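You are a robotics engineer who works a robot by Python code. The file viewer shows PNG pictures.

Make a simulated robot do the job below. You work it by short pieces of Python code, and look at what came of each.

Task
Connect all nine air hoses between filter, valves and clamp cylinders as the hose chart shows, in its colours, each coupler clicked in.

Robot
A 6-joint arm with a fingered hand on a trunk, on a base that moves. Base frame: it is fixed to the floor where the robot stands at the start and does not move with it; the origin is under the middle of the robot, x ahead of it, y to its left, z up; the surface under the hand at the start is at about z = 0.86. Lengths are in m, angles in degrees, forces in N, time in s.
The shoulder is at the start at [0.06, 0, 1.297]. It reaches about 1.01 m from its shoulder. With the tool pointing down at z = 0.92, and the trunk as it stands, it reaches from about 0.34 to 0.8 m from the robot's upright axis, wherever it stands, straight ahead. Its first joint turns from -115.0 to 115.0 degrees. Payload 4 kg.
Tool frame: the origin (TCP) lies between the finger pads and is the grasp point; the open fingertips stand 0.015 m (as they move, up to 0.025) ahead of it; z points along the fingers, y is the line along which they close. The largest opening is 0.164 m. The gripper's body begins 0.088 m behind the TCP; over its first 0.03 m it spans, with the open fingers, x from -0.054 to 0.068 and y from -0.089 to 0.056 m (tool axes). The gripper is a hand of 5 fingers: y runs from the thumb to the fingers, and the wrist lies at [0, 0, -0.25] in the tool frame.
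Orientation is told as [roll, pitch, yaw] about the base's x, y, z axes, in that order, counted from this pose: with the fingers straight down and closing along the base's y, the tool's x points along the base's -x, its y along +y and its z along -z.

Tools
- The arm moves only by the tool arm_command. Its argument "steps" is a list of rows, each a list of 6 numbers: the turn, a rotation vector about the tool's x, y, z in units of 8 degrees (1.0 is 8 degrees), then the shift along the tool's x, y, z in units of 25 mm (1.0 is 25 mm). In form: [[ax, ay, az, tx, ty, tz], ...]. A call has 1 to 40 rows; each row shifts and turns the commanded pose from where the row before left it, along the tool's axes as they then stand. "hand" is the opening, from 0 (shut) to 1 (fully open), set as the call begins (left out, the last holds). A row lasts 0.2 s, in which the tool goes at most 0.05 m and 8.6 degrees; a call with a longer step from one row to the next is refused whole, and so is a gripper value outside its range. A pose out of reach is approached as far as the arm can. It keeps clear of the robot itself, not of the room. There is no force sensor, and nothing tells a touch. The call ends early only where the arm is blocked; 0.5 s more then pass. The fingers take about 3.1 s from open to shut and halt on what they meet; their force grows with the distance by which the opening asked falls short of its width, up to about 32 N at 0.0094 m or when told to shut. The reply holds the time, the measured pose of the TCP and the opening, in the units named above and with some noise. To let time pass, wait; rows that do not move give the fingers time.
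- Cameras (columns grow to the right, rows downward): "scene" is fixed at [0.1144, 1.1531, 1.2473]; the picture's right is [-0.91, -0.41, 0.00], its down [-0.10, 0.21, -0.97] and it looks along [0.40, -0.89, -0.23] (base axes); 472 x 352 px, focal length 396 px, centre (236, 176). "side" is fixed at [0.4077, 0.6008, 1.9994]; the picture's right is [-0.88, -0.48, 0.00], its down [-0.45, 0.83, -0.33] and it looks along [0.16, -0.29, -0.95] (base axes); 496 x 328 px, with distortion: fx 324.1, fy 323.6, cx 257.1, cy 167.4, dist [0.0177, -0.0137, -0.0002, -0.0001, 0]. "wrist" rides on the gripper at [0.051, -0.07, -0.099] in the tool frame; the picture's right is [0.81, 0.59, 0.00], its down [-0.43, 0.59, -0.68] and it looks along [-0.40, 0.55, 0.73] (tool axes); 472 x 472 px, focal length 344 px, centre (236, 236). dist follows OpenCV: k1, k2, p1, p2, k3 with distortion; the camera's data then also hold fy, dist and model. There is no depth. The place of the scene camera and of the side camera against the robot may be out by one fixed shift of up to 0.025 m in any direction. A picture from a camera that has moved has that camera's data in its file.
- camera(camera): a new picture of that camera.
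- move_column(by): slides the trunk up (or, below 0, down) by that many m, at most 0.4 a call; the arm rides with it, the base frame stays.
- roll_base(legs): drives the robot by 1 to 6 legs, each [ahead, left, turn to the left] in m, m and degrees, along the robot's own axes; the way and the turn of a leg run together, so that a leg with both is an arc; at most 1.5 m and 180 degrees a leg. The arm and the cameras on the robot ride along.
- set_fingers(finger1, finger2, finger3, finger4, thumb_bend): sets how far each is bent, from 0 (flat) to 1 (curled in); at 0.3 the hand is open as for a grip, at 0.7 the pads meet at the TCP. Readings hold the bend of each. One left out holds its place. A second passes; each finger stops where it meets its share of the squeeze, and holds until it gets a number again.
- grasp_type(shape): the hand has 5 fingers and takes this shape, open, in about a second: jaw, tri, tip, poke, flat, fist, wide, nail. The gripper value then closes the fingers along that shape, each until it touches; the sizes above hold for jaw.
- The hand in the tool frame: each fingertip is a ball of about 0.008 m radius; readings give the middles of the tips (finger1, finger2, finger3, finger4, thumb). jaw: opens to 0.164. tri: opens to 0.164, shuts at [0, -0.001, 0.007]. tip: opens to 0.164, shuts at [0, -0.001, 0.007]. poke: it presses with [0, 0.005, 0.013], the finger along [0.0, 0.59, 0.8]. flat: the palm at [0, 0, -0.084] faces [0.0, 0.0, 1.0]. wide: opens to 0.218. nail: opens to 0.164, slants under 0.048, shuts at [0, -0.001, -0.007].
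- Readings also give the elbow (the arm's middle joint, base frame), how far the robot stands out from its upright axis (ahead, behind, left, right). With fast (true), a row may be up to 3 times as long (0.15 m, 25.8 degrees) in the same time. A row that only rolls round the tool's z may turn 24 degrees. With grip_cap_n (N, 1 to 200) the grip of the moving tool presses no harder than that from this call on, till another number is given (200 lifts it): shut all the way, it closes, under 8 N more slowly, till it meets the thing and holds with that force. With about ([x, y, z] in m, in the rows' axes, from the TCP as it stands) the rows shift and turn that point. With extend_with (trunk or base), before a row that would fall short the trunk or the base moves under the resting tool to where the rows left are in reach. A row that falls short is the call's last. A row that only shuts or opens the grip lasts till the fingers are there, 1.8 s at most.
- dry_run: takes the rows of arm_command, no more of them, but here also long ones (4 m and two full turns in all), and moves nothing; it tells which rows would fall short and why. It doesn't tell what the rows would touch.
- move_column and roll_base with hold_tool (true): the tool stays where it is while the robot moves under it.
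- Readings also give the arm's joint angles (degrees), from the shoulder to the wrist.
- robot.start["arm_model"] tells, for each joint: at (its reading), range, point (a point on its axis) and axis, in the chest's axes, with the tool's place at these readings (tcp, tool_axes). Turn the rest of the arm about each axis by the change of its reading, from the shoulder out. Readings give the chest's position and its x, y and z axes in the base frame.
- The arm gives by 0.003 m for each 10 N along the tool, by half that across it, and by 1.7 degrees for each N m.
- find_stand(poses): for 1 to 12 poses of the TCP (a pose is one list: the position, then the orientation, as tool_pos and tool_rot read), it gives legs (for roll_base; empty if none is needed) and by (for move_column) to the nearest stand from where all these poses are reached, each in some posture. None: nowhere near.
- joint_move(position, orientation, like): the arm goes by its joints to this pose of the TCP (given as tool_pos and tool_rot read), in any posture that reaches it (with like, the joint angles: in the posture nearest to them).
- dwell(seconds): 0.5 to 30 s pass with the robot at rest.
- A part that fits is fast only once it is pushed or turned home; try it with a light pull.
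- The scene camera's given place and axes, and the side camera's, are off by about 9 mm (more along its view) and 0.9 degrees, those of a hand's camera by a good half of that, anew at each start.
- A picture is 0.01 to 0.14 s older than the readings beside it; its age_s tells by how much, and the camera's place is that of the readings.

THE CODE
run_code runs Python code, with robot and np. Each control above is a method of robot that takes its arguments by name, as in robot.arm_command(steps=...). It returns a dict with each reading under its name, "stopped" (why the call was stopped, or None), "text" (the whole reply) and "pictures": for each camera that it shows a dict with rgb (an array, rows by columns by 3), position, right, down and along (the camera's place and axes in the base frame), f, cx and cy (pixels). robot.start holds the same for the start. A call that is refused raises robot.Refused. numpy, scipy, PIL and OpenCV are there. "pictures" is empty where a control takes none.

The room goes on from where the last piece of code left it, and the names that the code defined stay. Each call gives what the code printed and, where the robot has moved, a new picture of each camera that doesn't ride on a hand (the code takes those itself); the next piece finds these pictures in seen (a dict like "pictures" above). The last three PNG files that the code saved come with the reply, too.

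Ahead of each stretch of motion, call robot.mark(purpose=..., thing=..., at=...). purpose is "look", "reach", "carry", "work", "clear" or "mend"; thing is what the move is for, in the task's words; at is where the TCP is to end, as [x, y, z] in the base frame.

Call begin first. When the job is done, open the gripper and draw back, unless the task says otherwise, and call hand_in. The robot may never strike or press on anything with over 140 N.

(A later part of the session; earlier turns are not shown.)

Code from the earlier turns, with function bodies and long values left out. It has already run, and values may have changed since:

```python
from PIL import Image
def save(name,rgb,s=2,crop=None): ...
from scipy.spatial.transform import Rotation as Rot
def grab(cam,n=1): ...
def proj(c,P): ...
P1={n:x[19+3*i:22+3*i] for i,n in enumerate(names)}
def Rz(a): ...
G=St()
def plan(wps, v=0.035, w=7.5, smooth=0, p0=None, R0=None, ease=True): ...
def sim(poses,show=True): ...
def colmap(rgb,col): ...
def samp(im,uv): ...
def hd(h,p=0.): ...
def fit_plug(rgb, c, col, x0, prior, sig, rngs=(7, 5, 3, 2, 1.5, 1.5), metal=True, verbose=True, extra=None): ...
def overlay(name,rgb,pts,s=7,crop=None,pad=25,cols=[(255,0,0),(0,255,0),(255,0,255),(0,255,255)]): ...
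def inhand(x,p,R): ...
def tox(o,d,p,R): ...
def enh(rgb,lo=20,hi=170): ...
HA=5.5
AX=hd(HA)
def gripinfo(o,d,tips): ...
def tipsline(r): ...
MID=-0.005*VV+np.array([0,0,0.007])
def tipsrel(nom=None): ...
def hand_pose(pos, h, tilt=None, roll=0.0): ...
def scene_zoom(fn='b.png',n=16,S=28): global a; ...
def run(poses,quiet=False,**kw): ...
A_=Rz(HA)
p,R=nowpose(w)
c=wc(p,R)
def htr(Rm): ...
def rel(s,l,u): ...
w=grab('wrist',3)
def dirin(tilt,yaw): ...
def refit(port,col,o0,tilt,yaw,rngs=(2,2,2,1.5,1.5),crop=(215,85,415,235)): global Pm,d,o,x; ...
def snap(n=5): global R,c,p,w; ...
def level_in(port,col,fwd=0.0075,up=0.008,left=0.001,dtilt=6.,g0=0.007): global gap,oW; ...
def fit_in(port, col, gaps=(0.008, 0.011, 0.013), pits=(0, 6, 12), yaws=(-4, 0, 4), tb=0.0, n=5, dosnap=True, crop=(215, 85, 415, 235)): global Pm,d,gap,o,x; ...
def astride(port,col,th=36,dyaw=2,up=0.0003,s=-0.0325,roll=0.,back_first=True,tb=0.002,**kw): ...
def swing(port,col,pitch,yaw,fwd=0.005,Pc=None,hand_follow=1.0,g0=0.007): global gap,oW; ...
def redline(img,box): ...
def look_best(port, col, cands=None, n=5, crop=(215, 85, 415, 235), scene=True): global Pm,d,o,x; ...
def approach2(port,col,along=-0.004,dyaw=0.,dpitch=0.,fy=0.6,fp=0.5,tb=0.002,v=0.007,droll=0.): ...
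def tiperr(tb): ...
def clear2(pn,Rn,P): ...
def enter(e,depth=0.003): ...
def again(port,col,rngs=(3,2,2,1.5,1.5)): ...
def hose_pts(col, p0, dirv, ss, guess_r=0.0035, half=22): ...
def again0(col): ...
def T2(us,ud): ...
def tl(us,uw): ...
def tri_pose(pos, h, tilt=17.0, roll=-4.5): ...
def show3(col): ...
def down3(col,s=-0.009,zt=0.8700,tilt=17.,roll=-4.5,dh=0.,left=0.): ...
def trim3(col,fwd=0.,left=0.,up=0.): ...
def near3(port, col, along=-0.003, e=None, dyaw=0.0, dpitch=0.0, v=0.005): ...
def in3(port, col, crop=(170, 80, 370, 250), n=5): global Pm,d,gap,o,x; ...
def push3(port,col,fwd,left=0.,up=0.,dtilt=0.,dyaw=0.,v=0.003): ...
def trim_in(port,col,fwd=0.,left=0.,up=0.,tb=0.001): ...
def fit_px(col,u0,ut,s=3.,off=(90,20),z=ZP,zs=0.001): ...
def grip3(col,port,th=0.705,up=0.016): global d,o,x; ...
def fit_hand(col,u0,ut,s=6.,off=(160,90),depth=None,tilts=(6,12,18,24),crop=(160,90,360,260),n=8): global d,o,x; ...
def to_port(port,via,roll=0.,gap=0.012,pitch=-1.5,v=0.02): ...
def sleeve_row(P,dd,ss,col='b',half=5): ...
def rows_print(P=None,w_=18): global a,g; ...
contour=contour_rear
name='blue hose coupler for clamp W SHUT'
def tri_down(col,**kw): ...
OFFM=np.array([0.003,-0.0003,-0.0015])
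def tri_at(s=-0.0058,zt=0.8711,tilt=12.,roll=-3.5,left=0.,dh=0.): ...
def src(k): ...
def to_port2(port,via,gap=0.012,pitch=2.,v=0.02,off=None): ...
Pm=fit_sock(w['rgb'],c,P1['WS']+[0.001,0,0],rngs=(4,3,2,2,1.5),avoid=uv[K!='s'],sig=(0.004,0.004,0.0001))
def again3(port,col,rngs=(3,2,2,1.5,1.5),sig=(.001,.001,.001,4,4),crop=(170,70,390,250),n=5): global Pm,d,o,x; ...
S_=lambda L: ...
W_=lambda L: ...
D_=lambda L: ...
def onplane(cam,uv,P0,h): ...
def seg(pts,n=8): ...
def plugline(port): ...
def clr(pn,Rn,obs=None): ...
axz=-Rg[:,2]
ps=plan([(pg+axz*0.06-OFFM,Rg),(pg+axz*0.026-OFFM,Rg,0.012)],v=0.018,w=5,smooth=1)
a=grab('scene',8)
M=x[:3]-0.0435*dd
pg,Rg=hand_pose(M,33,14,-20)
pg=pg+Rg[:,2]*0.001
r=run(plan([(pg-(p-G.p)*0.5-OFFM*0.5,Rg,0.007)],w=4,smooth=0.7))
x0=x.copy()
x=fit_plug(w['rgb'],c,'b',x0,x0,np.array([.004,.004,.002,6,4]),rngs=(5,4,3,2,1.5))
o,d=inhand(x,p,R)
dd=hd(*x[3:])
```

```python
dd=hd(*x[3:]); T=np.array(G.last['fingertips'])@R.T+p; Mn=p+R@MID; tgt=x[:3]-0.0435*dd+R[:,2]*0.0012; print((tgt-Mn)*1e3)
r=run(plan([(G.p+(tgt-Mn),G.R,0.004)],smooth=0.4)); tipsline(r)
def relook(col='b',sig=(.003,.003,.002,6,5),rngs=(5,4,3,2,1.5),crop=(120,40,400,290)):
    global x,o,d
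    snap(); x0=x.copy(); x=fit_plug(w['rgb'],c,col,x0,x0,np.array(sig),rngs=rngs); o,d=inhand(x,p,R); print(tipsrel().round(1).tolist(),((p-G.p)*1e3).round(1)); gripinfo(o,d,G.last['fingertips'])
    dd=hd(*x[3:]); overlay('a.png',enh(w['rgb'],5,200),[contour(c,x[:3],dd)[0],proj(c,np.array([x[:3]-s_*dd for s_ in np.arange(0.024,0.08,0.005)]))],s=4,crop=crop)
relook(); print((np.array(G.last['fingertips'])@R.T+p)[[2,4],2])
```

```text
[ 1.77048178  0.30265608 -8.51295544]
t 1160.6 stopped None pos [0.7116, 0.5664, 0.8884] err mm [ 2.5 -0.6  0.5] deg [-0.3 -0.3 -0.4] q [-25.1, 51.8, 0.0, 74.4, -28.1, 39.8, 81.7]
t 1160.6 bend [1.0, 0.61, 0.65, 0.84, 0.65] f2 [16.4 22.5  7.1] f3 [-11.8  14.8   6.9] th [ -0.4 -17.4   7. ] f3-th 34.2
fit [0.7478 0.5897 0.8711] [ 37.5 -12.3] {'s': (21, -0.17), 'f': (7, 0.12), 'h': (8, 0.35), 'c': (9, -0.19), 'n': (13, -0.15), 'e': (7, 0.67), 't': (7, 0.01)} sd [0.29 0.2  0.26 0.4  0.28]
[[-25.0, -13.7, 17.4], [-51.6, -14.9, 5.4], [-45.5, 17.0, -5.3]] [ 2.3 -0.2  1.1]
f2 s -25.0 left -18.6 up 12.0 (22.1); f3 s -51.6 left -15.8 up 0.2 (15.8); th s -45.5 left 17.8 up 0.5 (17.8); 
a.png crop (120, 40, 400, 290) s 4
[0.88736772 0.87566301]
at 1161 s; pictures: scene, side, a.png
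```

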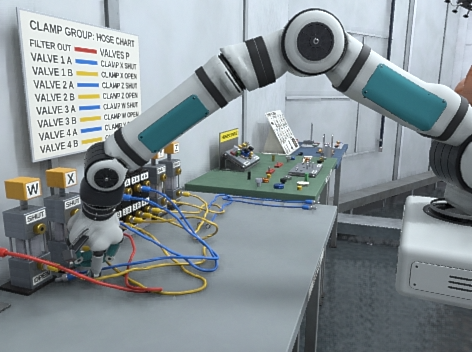

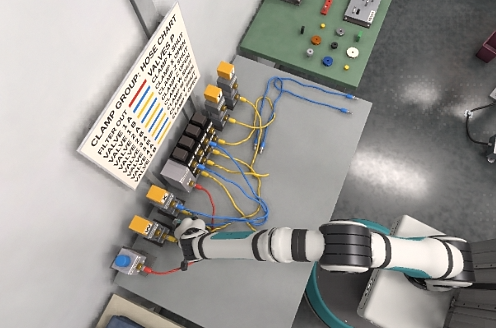

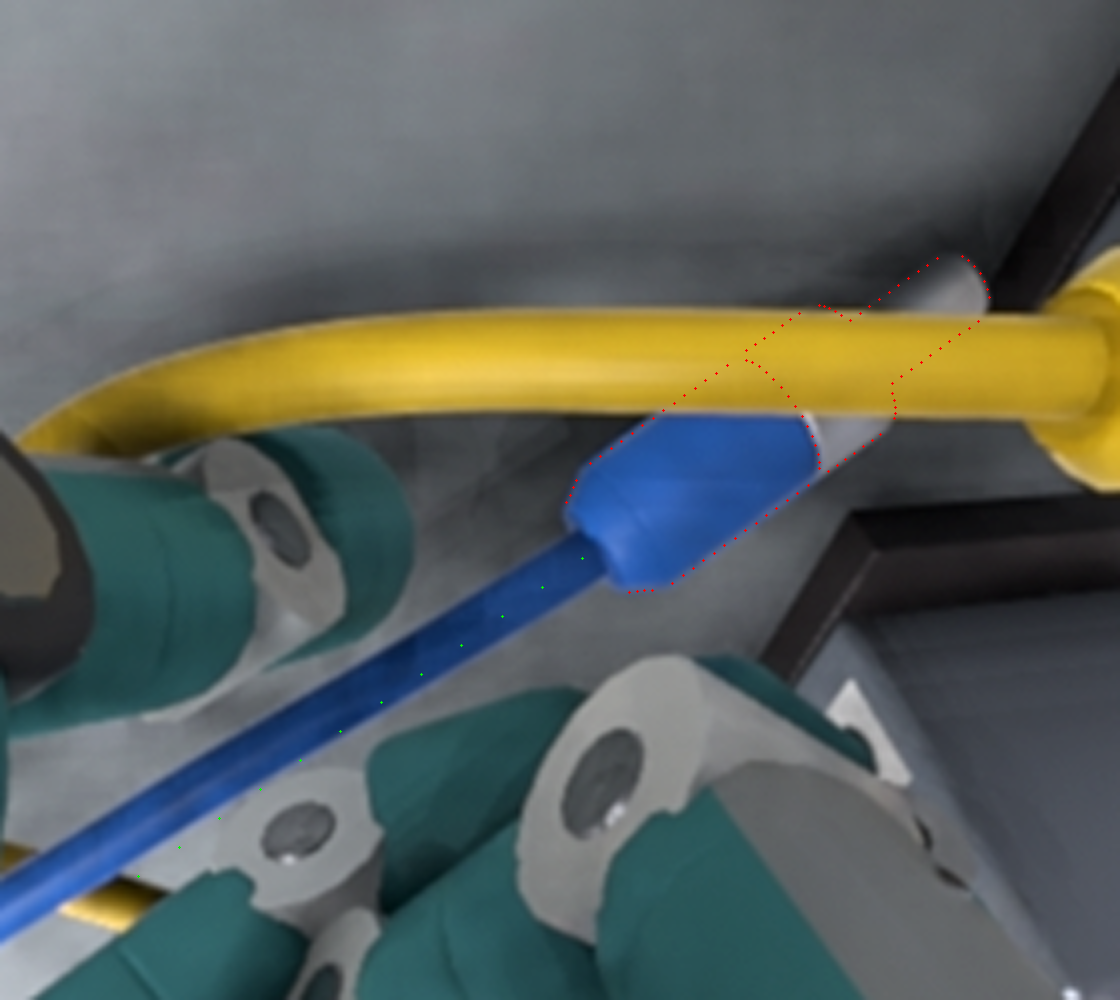

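```python
print(clr(p,R))
f=w['rgb'].astype(np.float32); B=colmap(w['rgb'],'b'); dd=hd(*x[3:])
for s_ in (0.027,0.032,0.038,0.044,0.05,0.056,0.062,0.07):
    P_=x[:3]-s_*dd; u=proj(c,P_)[0]; t_=proj(c,P_+dd*0.001)[0]-u; t_/=np.linalg.norm(t_); n_=np.array([-t_[1],t_[0]]); ts=np.arange(-22,16,0.25)
    ratio=(f[...,2]-f[...,0])/(f.sum(2)+30)-(f[...,1]-f[...,0])/(f.sum(2)+30)
    v=np.mean([samp(ratio,u+ts[:,None]*n_+k*t_) for k in (-2,-1,0,1,2)],0); m=v>v.max()*0.5; wd=m.sum()*0.25; dist=np.linalg.norm(P_-c['t'])
    print(s_,'off px %.1f'%ts[m].mean(),'width',wd,'model dist %.1f'%(dist*1e3),'dia mm %.2f'%(wd*dist/344*1e3))
a=grab('scene',8); save('b.png',a['rgb'],10,(20,190,150,300))
```

```text
{'XS': (9, 'f3'), 'XSp': (27, 'palm'), 'XOp': (8, 'f3'), 'WOp': (8, 'f1'), 'WSs': (35, 'palm'), 'WO': (-4, 'th'), 'XO': (-1, 'f3'), 'red2': (-6, 'cam'), 'face': (17, 'f2')}
0.027 off px -0.4 width 14.0 model dist 141.1 dia mm 5.74
0.032 off px -1.2 width 13.75 model dist 140.4 dia mm 5.61
0.038 off px -2.2 width 13.25 model dist 139.8 dia mm 5.38
0.044 off px -3.2 width 12.75 model dist 139.5 dia mm 5.17
0.05 off px -4.6 width 13.0 model dist 139.4 dia mm 5.27
0.056 off px -6.1 width 13.0 model dist 139.6 dia mm 5.27
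0.062 off px -7.5 width 13.25 model dist 140.0 dia mm 5.39
0.07 off px -9.2 width 13.25 model dist 141.0 dia mm 5.43
at 1161 s; pictures: b.png
```

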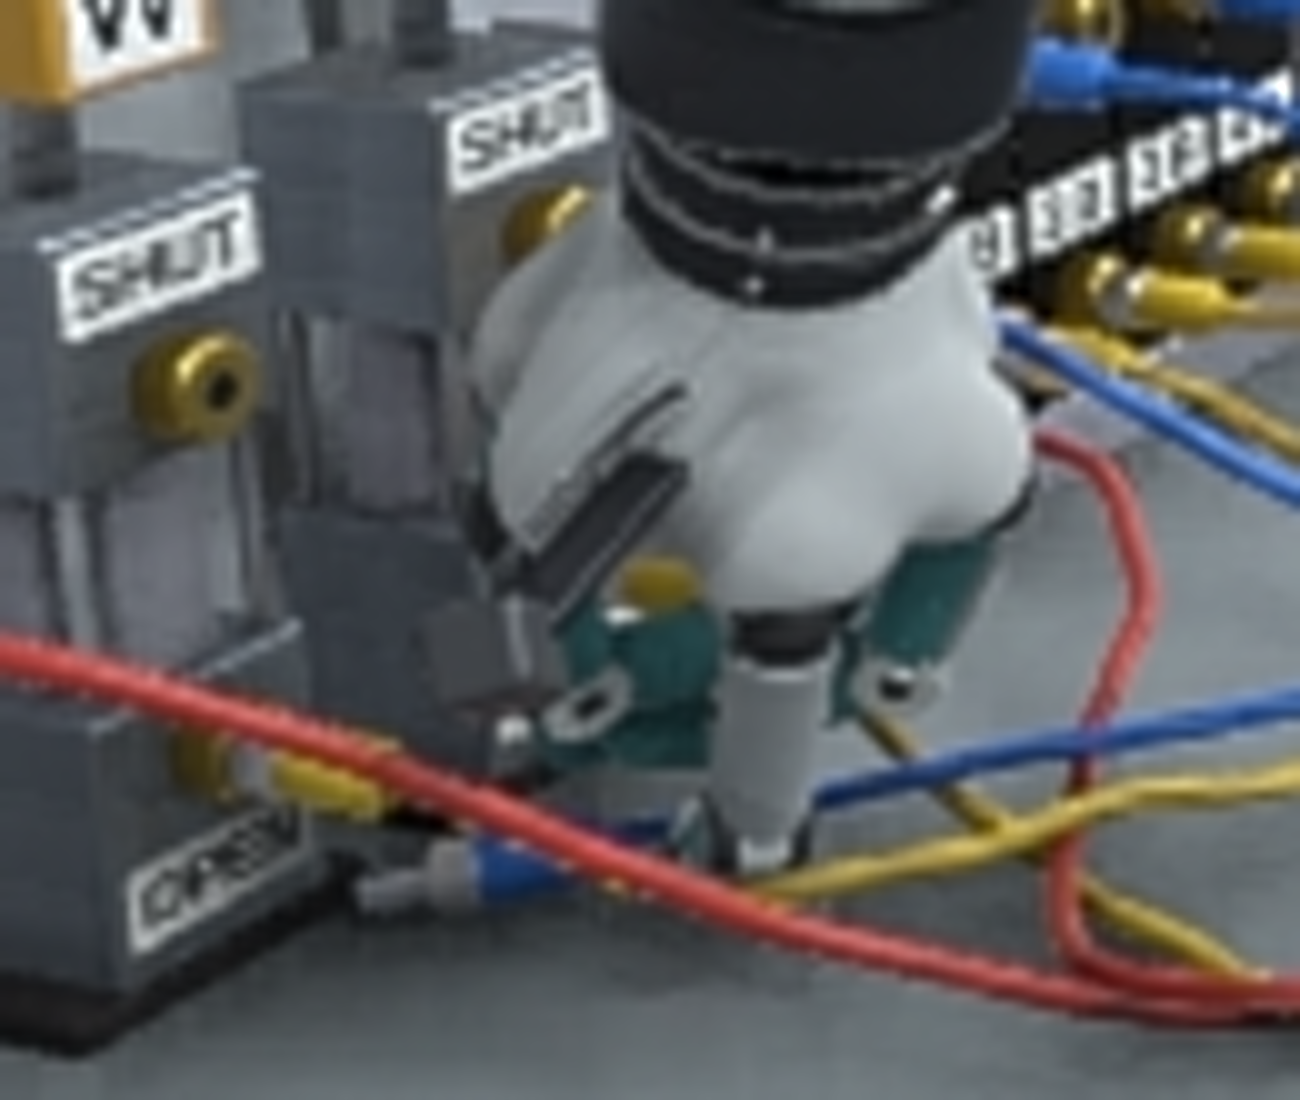

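```python
r=robot.set_fingers(finger3=0.718,thumb_bend=0.707); G.last=r; tipsline(r)
relook(); Image.open('a.png').save('b.png')
robot.mark(purpose='carry',thing=name,at=[float(v) for v in P1['WS']-AX*0.06])
r=run(plan([(G.p-R[:,2]*0.012-hd(35)*0.004,G.R,0.005),(G.p-R[:,2]*0.028-hd(35)*0.016,G.R,0.008)],smooth=0.7)); tipsline(r)
snap(); save('a.png',enh(w['rgb'],5,200),3,(100,20,420,320)); a=grab('scene',8); save('c.png',a['rgb'],10,(20,190,150,300))
```

```text
t 1162.4 bend [1.0, 0.61, 0.69, 0.84, 0.7] f2 [16.4 22.5  7.1] f3 [-5.9  7.7  7.5] th [ -0.6 -11.    8.2] f3-th 19.4
fit [0.7468 0.5865 0.8718] [ 33.5 -14. ] {'s': (22, -0.14), 'f': (8, 0.07), 'h': (8, 0.21), 'c': (9, -0.08), 'n': (12, -0.21), 'e': (6, -0.0), 't': (6, -0.0)} sd [0.28 0.21 0.25 0.39 0.28]
[[-21.2, -13.8, 15.4], [-43.1, -9.0, 0.9], [-41.6, 9.0, -6.4]] [ 3.  -0.7 -0.3]
f2 s -21.2 left -18.1 up 10.0 (20.7); f3 s -43.1 left -8.8 up -2.1 (9.0); th s -41.6 left 10.6 up -3.0 (11.0); 
a.png crop (120, 40, 400, 290) s 4
t 1164.3 stopped None pos [0.6886, 0.5606, 0.9123] err mm [ 3.4 -1.3 -1.2] deg [-0.  -0.2 -0.2] q [-25.5, 45.9, 0.0, 81.1, -28.5, 39.0, 82.5]
t 1164.3 bend [1.0, 0.61, 0.69, 0.84, 0.7] f2 [16.4 22.5  7.1] f3 [-5.9  7.7  7.5] th [ -0.6 -11.    8.2] f3-th 19.4
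at 1165 s; pictures: scene, side, b.png, a.png, c.png
```

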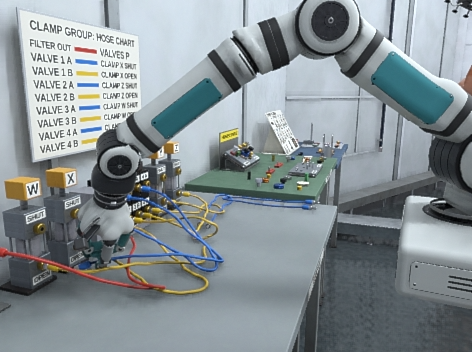

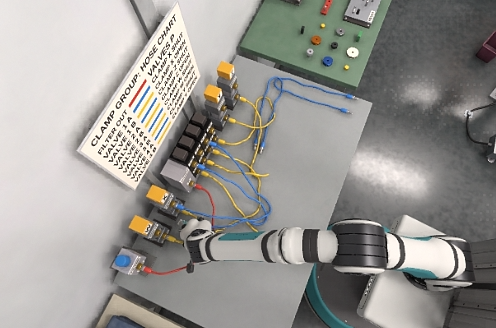

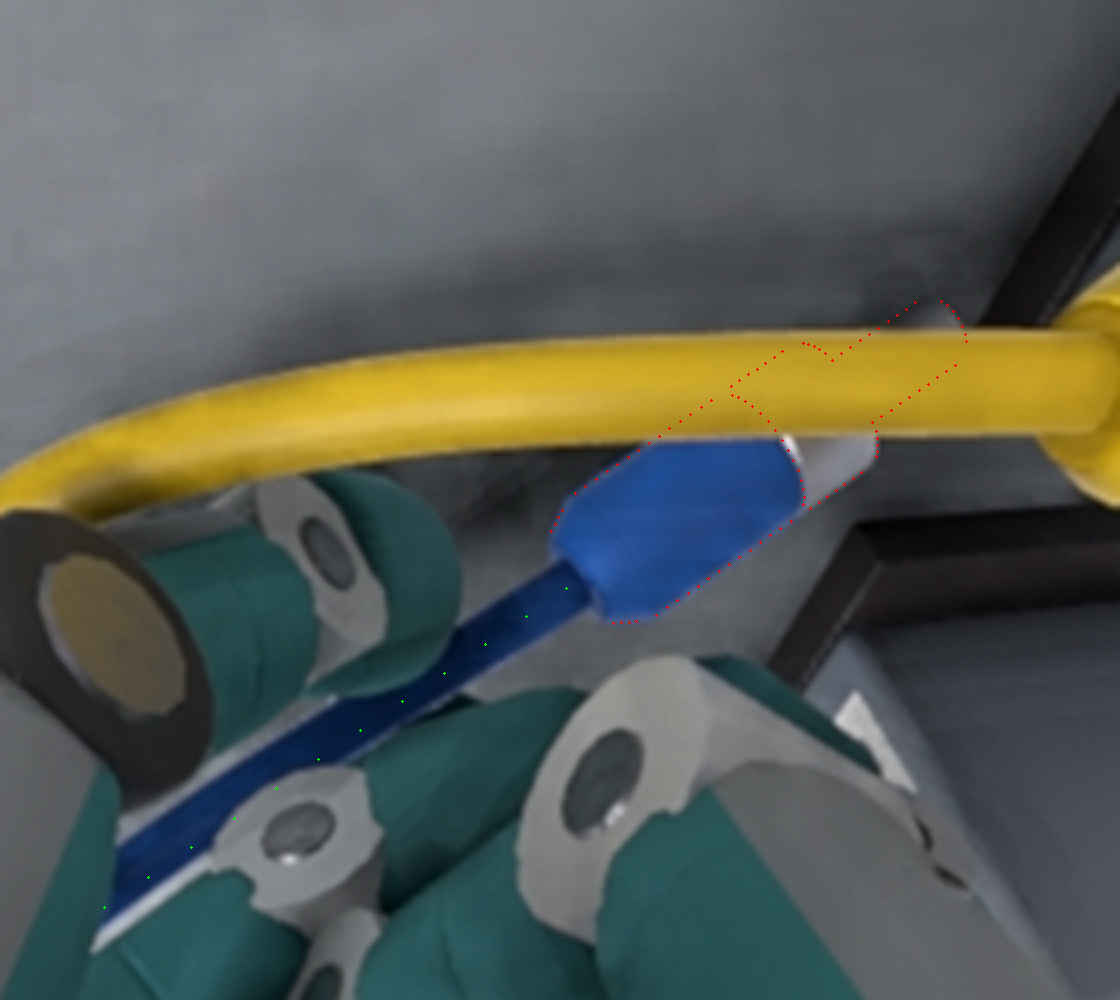

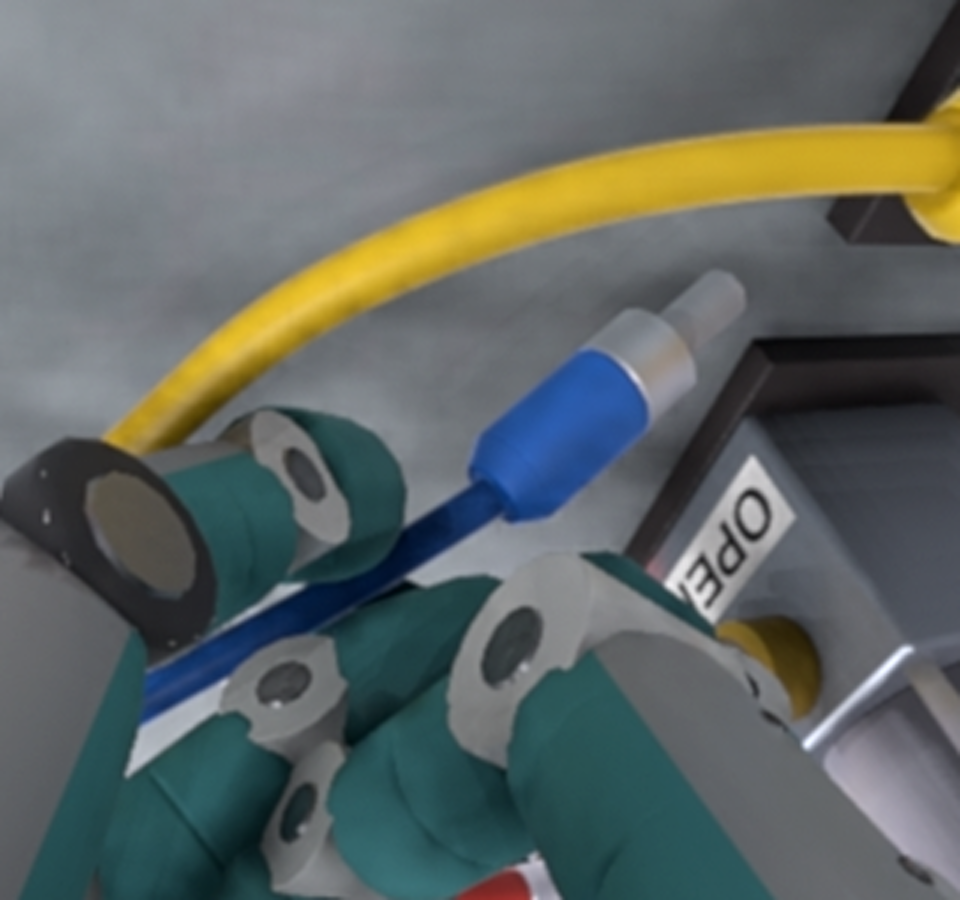

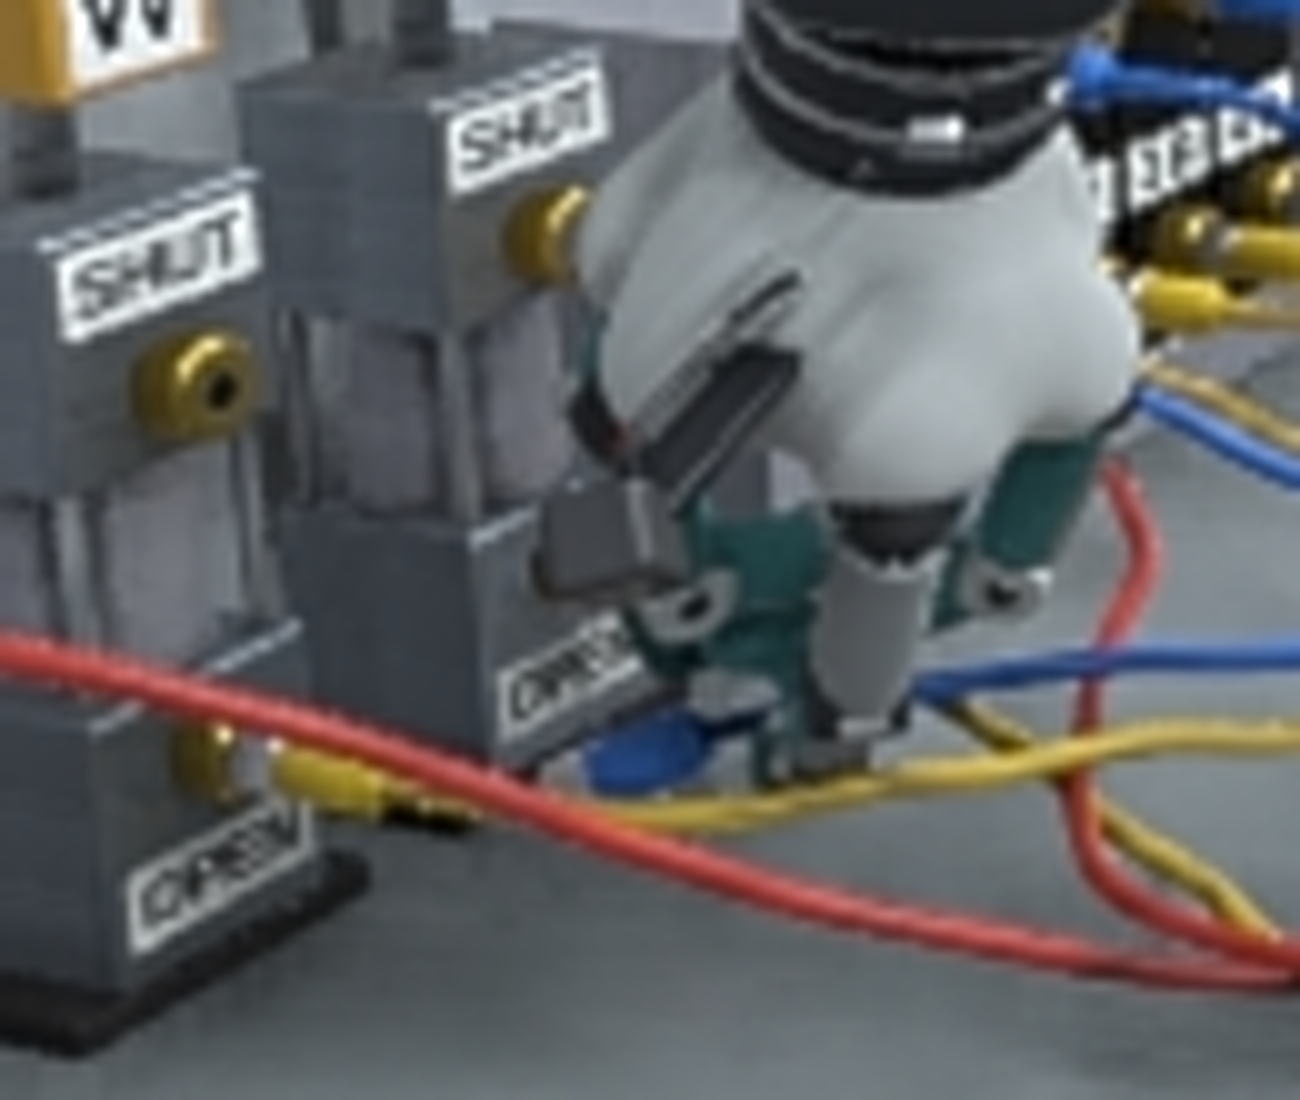

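```python
x0=tox(o,d,p,R); x0[4]-=6; x0[2]-=0.004
x=fit_plug(w['rgb'],c,'b',x0,x0,np.array([.004,.004,.004,8,8]),rngs=(6,4,3,2,1.5)); o,d=inhand(x,p,R); gripinfo(o,d,G.last['fingertips'])
Mc=p+R@MID; end=P1['WS']-AX*0.090+[0,0,0.006]-OFFM
ps=plan([hand_pose(Mc+[-0.012,0.014,0.04]-OFFM,28,18,-16),hand_pose([0.668,0.605,0.98],14,26,-6),hand_pose(end,HA,30,0)+(0.01,)],v=0.016,w=4.5,smooth=1.2); sim(ps)
print([min(clr(*a_).items(),key=lambda kv:kv[1][0]) for a_ in ps][::2])
r=run(ps); tipsline(r)
snap(); save('a.png',enh(w['rgb'],5,200),4,(150,20,420,280)); a=grab('scene',12); save('b.png',a['rgb'],12,(20,190,130,280))
```

```text
fit [0.7231 0.5797 0.8922] [ 32.  -22.7] {'s': (28, -0.02), 'f': (15, 0.04), 'h': (8, 0.03), 'c': (14, -0.06), 'n': (19, 0.04), 'e': (10, 0.01), 't': (7, 0.02)} sd [0.25 0.19 0.25 0.3  0.19]
f2 s -23.6 left -17.2 up 11.4 (20.6); f3 s -43.3 left -7.6 up -4.0 (8.6); th s -41.1 left 11.7 up -5.0 (12.8); 
rows 11 min [-28.  34.   0.  82. -28.  30.  82.] max [-26.  45.   0.  89. -20.  39. 112.] end [-28.  34.   0.  89. -23.  30. 112.] err 0.0 maxstep 5.1
[('WO', (-5, 'th')), ('XS', (6, 'f3')), ('XS', (24, 'f3')), ('red2', (42, 'th')), ('red2', (43, 'th')), ('red2', (44, 'th'))]
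t 1167.4 stopped None pos [0.6709, 0.6181, 0.9994] err mm [ 3.8 -1.5 -0.6] deg [-0.   0.1 -0.2] q [-28.1, 34.3, 0.0, 89.1, -22.5, 30.6, 111.7]
t 1167.4 bend [1.0, 0.61, 0.69, 0.84, 0.7] f2 [16.4 22.5  7.1] f3 [-7.1  6.4  7.4] th [ -0.6 -11.    8.2] f3-th 18.6
at 1168 s; pictures: scene, side, a.png, b.png
```

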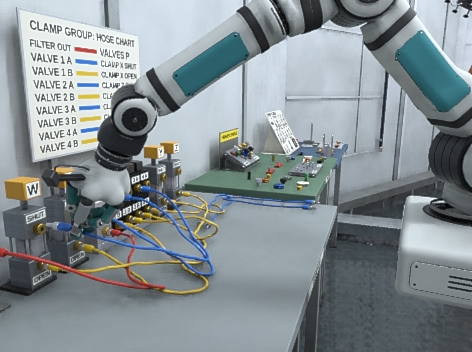

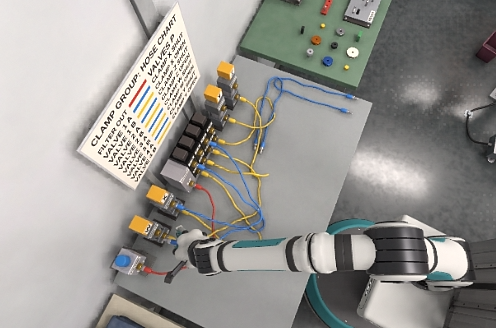

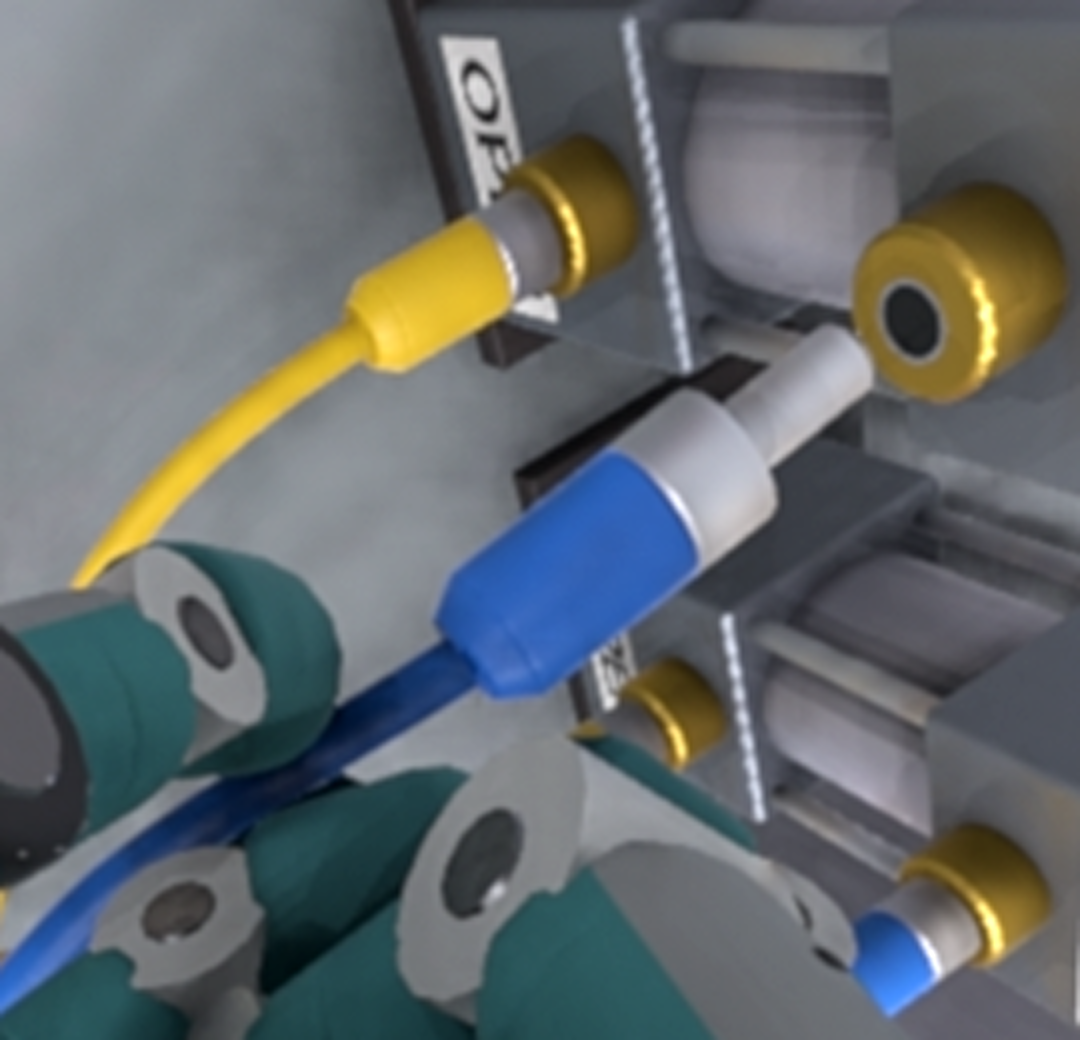

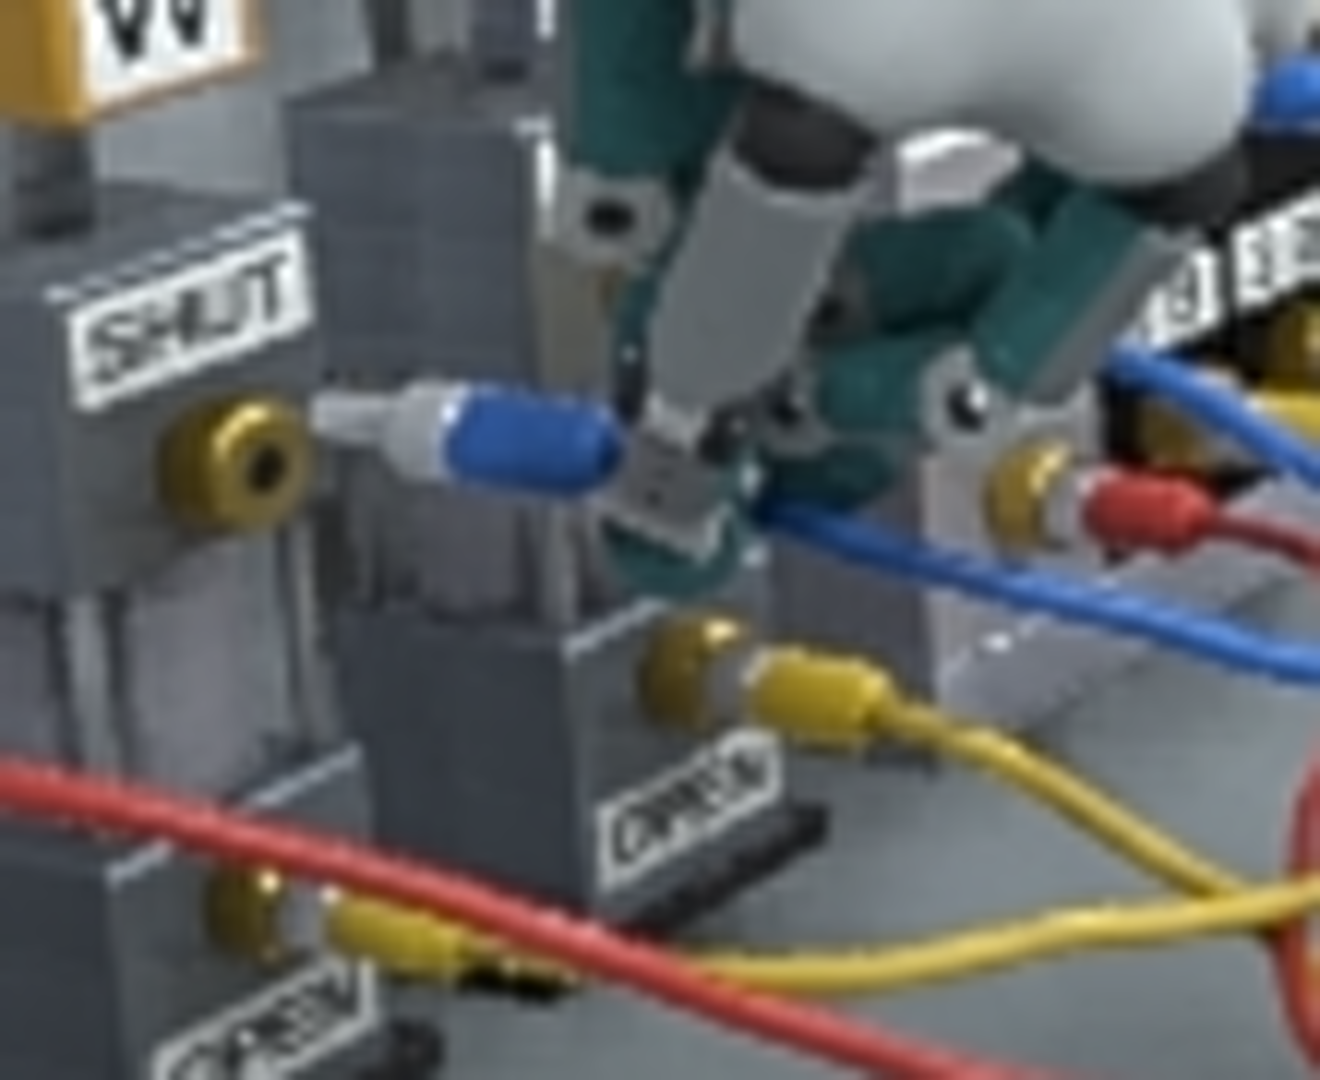

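```python
fit_hand('b',(660,505),(845,348),s=4.,off=(150,20),tilts=(22,28,34),crop=(190,40,420,240)); again3('WS','b',crop=(200,40,430,240)); gripinfo(o,d,G.last['fingertips']); z_=scene_zoom(); e=tiperr(0.); rows_print()
```

```text
[(42, np.float64(1000.5), 6), (42, np.float64(1000.6), 6), (48, np.float64(1001.9), 11), (48, np.float64(1001.9), 11), (49, np.float64(1001.9), 11), (50, np.float64(1000.9), 8), (51, np.float64(1000.9), 8), (51, np.float64(1000.9), 8), (94, np.float64(1001.9), 15)]
fit [0.711  0.6322 1.0005] [17.8  5.8] {'s': (28, -0.08), 'f': (15, 0.16), 'h': (8, 0.54), 'c': (14, -0.83), 'n': (20, -0.25), 'e': (10, -0.01), 't': (7, 0.2)} sd [0.21 0.16 0.25 0.24 0.31]
inhand [37.5  2.5 19.2] tilt 23.4 yaw -4.4 cost 41.2 tips [[-22.7, -21.1, 5.8], [-45.2, -8.1, -5.9], [-40.2, 9.8, -6.6]]
a.png crop (190, 40, 420, 240) s 6
fit [0.7111 0.6323 1.0007] [19.6  8. ] {'s': (28, -0.18), 'f': (15, 0.01), 'h': (8, 0.49), 'c': (14, -0.72), 'n': (20, -0.18), 'e': (10, 0.38), 't': (3, -0.04)} sd [0.2  0.15 0.24 0.3  0.37]
inhand [37.7  2.4 19. ] tilt 21.1 yaw -2.8 cost 51.1 tips [[-23.2, -20.5, 6.6], [-45.8, -6.9, -4.3], [-40.2, 10.8, -5.4]]
sock [0.7608 0.6295 0.9848] d [-0.3  0.2 -0.1] {'o': (12, -0.04), 'r': (10, 0.4), 'd': (24, 0.3)} sd [0.16 0.08 0.13]
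tip-sock along,left,up mm [-26.2  13.3  19.2] yaw 14.1 pitch 8.0
vs map [ 0.3  1.4 -0.1]
a.png crop (200, 40, 430, 240) s 6
f2 s -23.2 left -20.7 up 5.9 (21.5); f3 s -45.8 left -6.7 up -4.5 (8.1); th s -40.2 left 11.0 up -5.0 (12.1); 
tip err with tb [-25.7  13.5  19.3]
socket [ 40.23 229.15] axis [(0.024, [44.68, 223.41]), (0.016, [48.83, 224.16]), (0.005, [54.55, 225.18]), (-0.019, [67.06, 227.41])]
     [36 37 38 39 40 41 42 43 44 45 46 47 48 49 50 51 52 53]
224 [ 57  50  51 111 194 199 126 102 100  98 157 155 153 152 142 141 136 151]
225 [ 52  48  99 185 136  99  80  82  85  94 149 146 137 131 121 118 136 146]
226 [ 50  74 162 126  79  71  75  79  80  78  86 102 114 125 123 117 134 139]
227 [ 49  76 137  84  77  59  39  62  81  80  69  73  66  68  75  87 125 135]
228 [ 48  73 100  84  77  36  22  42  86  83  72  73  60  63  73  74  98 123]
229 [ 45  64  81  85  62  27  25  51  88  86  74  76  61  69  77  77  74 101]
230 [44 60 80 81 65 34 39 78 92 81 78 79 60 72 78 78 73 75]
231 [43 53 76 81 78 74 80 89 85 70 61 57 56 70 75 76 74 73]
232 [49 52 77 82 82 82 86 86 75 61 46 45 50 73 74 69 72 73]
233 [53 54 59 66 79 82 85 71 77 73 50 42 48 70 73 67 70 71]
234 [53 54 58 74 81 90 89 56 83 90 50 40 47 71 72 63 71 72]
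235 [ 65  82  97 105  96  97  97  60  88  93  51  43  46  61  70  58  65  69]
at 1168 s; pictures: a.png, b.png
```

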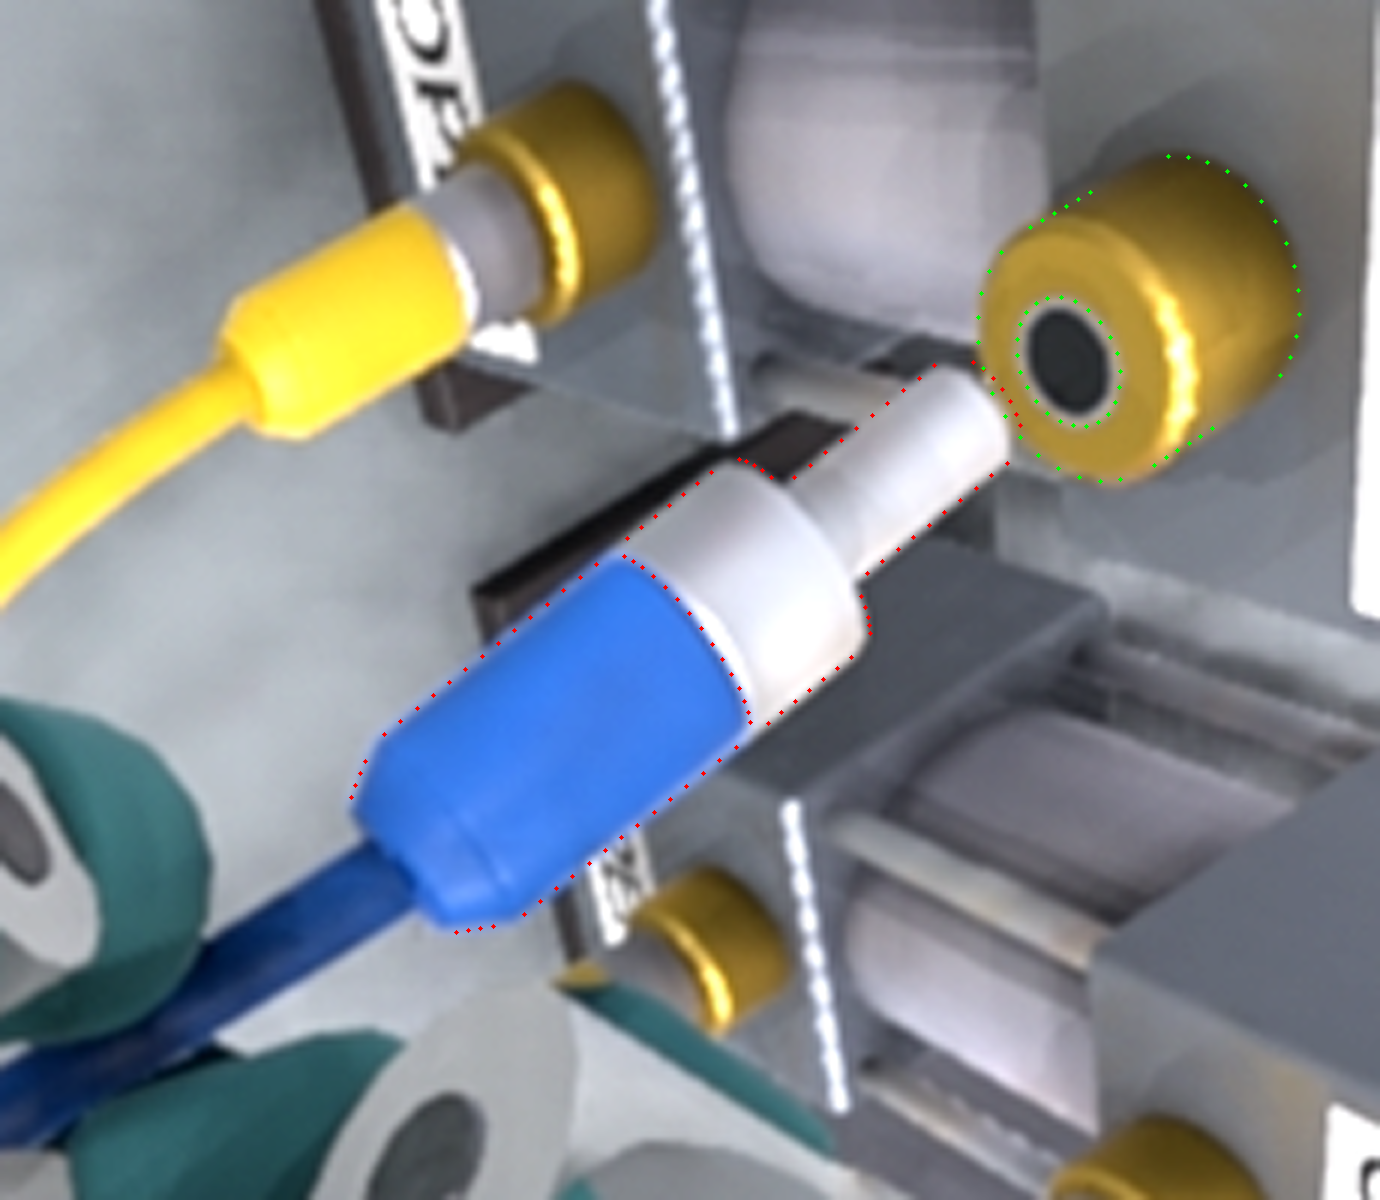

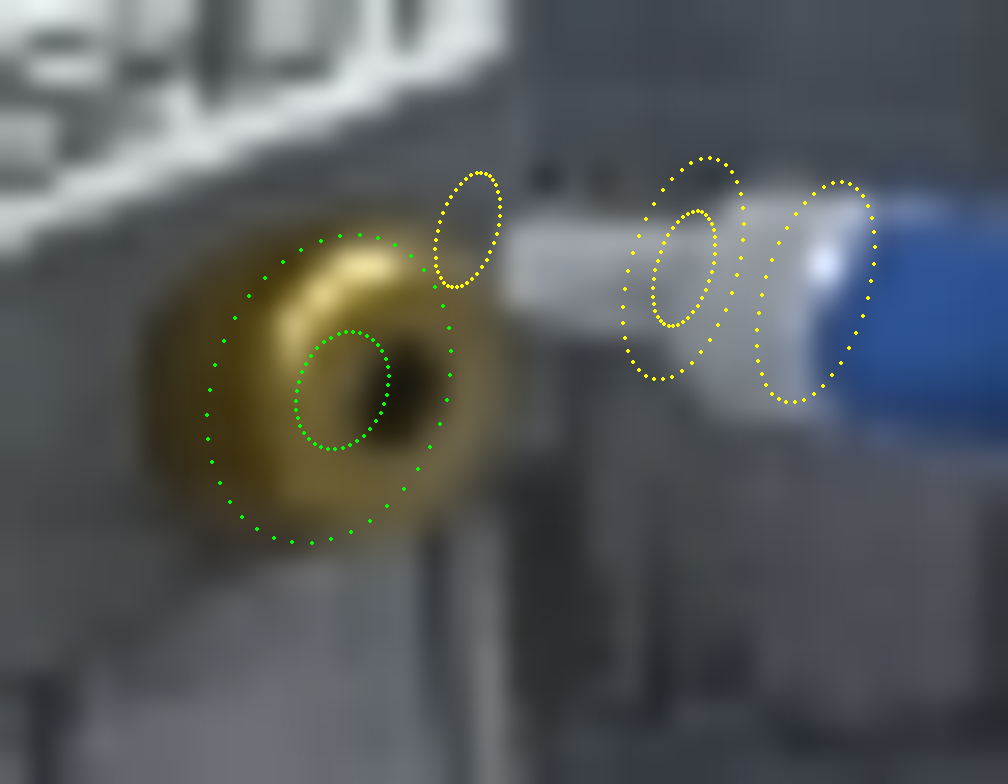

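```python
x=np.array([0.711,0.6322,1.0005,17.8,5.8]); vv=x[:3]-c['t']; vv/=np.linalg.norm(vv); x[:3]+=vv*0.0012; o,d=inhand(x,p,R); P1['WS']=Pm.copy()
def near4(port,col,along=-0.004,e=None,dyaw=0.,dpitch=0.,fy=0.8,fp=0.7,v=0.006,crop=(200,40,430,240),rngs=(7,5,3,2,1.5)):
    # turn the hand about the pinch; the coupler follows by the shares fy, fp; put its tip on the socket's axis
    global o,d
    q=x[:3]+0.0245*hd(*x[3:]); e=A_.T@(q-Pm) if e is None else np.array(e); lf=np.cross([0,0,1.],hd(x[3])); M=p+R@MID
    def rot(a_,b_): return Rz(a_)@Rot.from_rotvec(-lf*np.radians(b_)).as_matrix()
    dR=rot(dyaw,dpitch); dP=rot(dyaw*fy,dpitch*fp)
    sh=A_@(np.array([along,0,0])-e)-(dP-np.eye(3))@(q-M)
    pn=G.p+(dR-np.eye(3))@(p-M)+sh; Rn=dR@G.R
    oW=M+sh+dP@(x[:3]-M); dW=dP@hd(*x[3:]); pe=p+(pn-G.p); Re=dR@R
    o,d=Re.T@(oW-pe),Re.T@dW
    r=run(plan([(pn,Rn)],v=v,w=3,smooth=0.6)); tipsline(r); again3(port,col,crop=crop,rngs=rngs,sig=(.002,.002,.002,4,4)); scene_zoom(); print('hand',htr(R).round(1)); return tiperr(0.)
e=near4('WS','b',along=-0.008,dyaw=-14,dpitch=-7); rows_print()
```

```text
t 1169.1 stopped None pos [0.6857, 0.6192, 0.9888] err mm [ 3.  -2.9  0.3] deg [ 0.2 -0.3  0. ] q [-29.0, 42.2, 0.0, 75.4, -21.1, 45.9, 121.8]
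t 1169.1 bend [1.0, 0.61, 0.69, 0.84, 0.7] f2 [16.4 22.5  7.1] f3 [-7.3  8.4  7.1] th [ -0.6 -11.    8.2] f3-th 20.6
fit [0.7278 0.6237 0.9846] [5.9 0.3] {'s': (28, 0.01), 'f': (15, 0.17), 'h': (8, 0.25), 'c': (14, -0.56), 'n': (20, -0.32), 'e': (10, -0.19), 't': (7, 0.26)} sd [0.12 0.17 0.22 0.23 0.29]
inhand [37.8  1.9 19.5] tilt 22.2 yaw -2.6 cost 29.1 tips [[-23.6, -20.9, 6.5], [-46.1, -9.2, -4.3], [-40.3, 10.5, -5.6]]
sock [0.7604 0.6278 0.9851] d [-0.1  0.1  0.3] {'o': (12, -0.04), 'r': (13, -0.26), 'd': (24, 0.17)} sd [0.09 0.08 0.12]
tip-sock along,left,up mm [-8.9 -0.8 -0.4] yaw 0.4 pitch 0.3
vs map [-0.4 -1.7  0.3]
a.png crop (200, 40, 430, 240) s 6
hand [-8.3 23.5 -1.2]
tip err with tb [-8.3 -0.8 -0.4]
socket [ 41.12 228.75] axis [(0.024, [45.11, 229.38]), (0.016, [48.45, 229.91]), (0.005, [53.09, 230.65]), (-0.019, [63.36, 232.28])]
     [37 38 39 40 41 42 43 44 45 46 47 48 49 50 51 52 53 54]
223 [ 56  55  56  78  90  84  84  81  79  82  75  87  64  78 112 110  95  96]
224 [ 46  48  91 156 158 100  91  98  79  80  77  81  69  79 115 108  99  97]
225 [ 46  87 138 107  85  72  76  83  90  81  80  72  71  81 114 109 101 101]
226 [ 74 167 121  78  73  68  70  75  79  76  74  62  70  80 109 111 101  96]
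227 [ 74 138  85  73  54  34  51  65  75  78  79  61  71  79 109 116 116 111]
228 [ 68  92  77  68  33  19  33  64  73  87  85  67  81  89 112 119 125 129]
229 [ 61  68  70  53  23  20  36  67  84  93  99 103 108 114 118 121 125 112]
230 [ 57  66  71  54  27  31  55  70  91  94  94  96  97 113 116 121 126  77]
231 [ 52  66  70  67  63  67  70  72  79  92  94  95  98 111 114 118 116  67]
232 [ 51  71  67  70  74  77  72  65  58  60  76  93  96 111 111 114 102  62]
233 [ 55  59  60  70  74  79  64  72  67  48  47  51  69 110 113 112 102  61]
234 [ 55  59  76  83  91  93  52  76  85  49  44  46  65  87 114 116 115  76]
at 1169 s; pictures: scene, side, a.png, b.png
```

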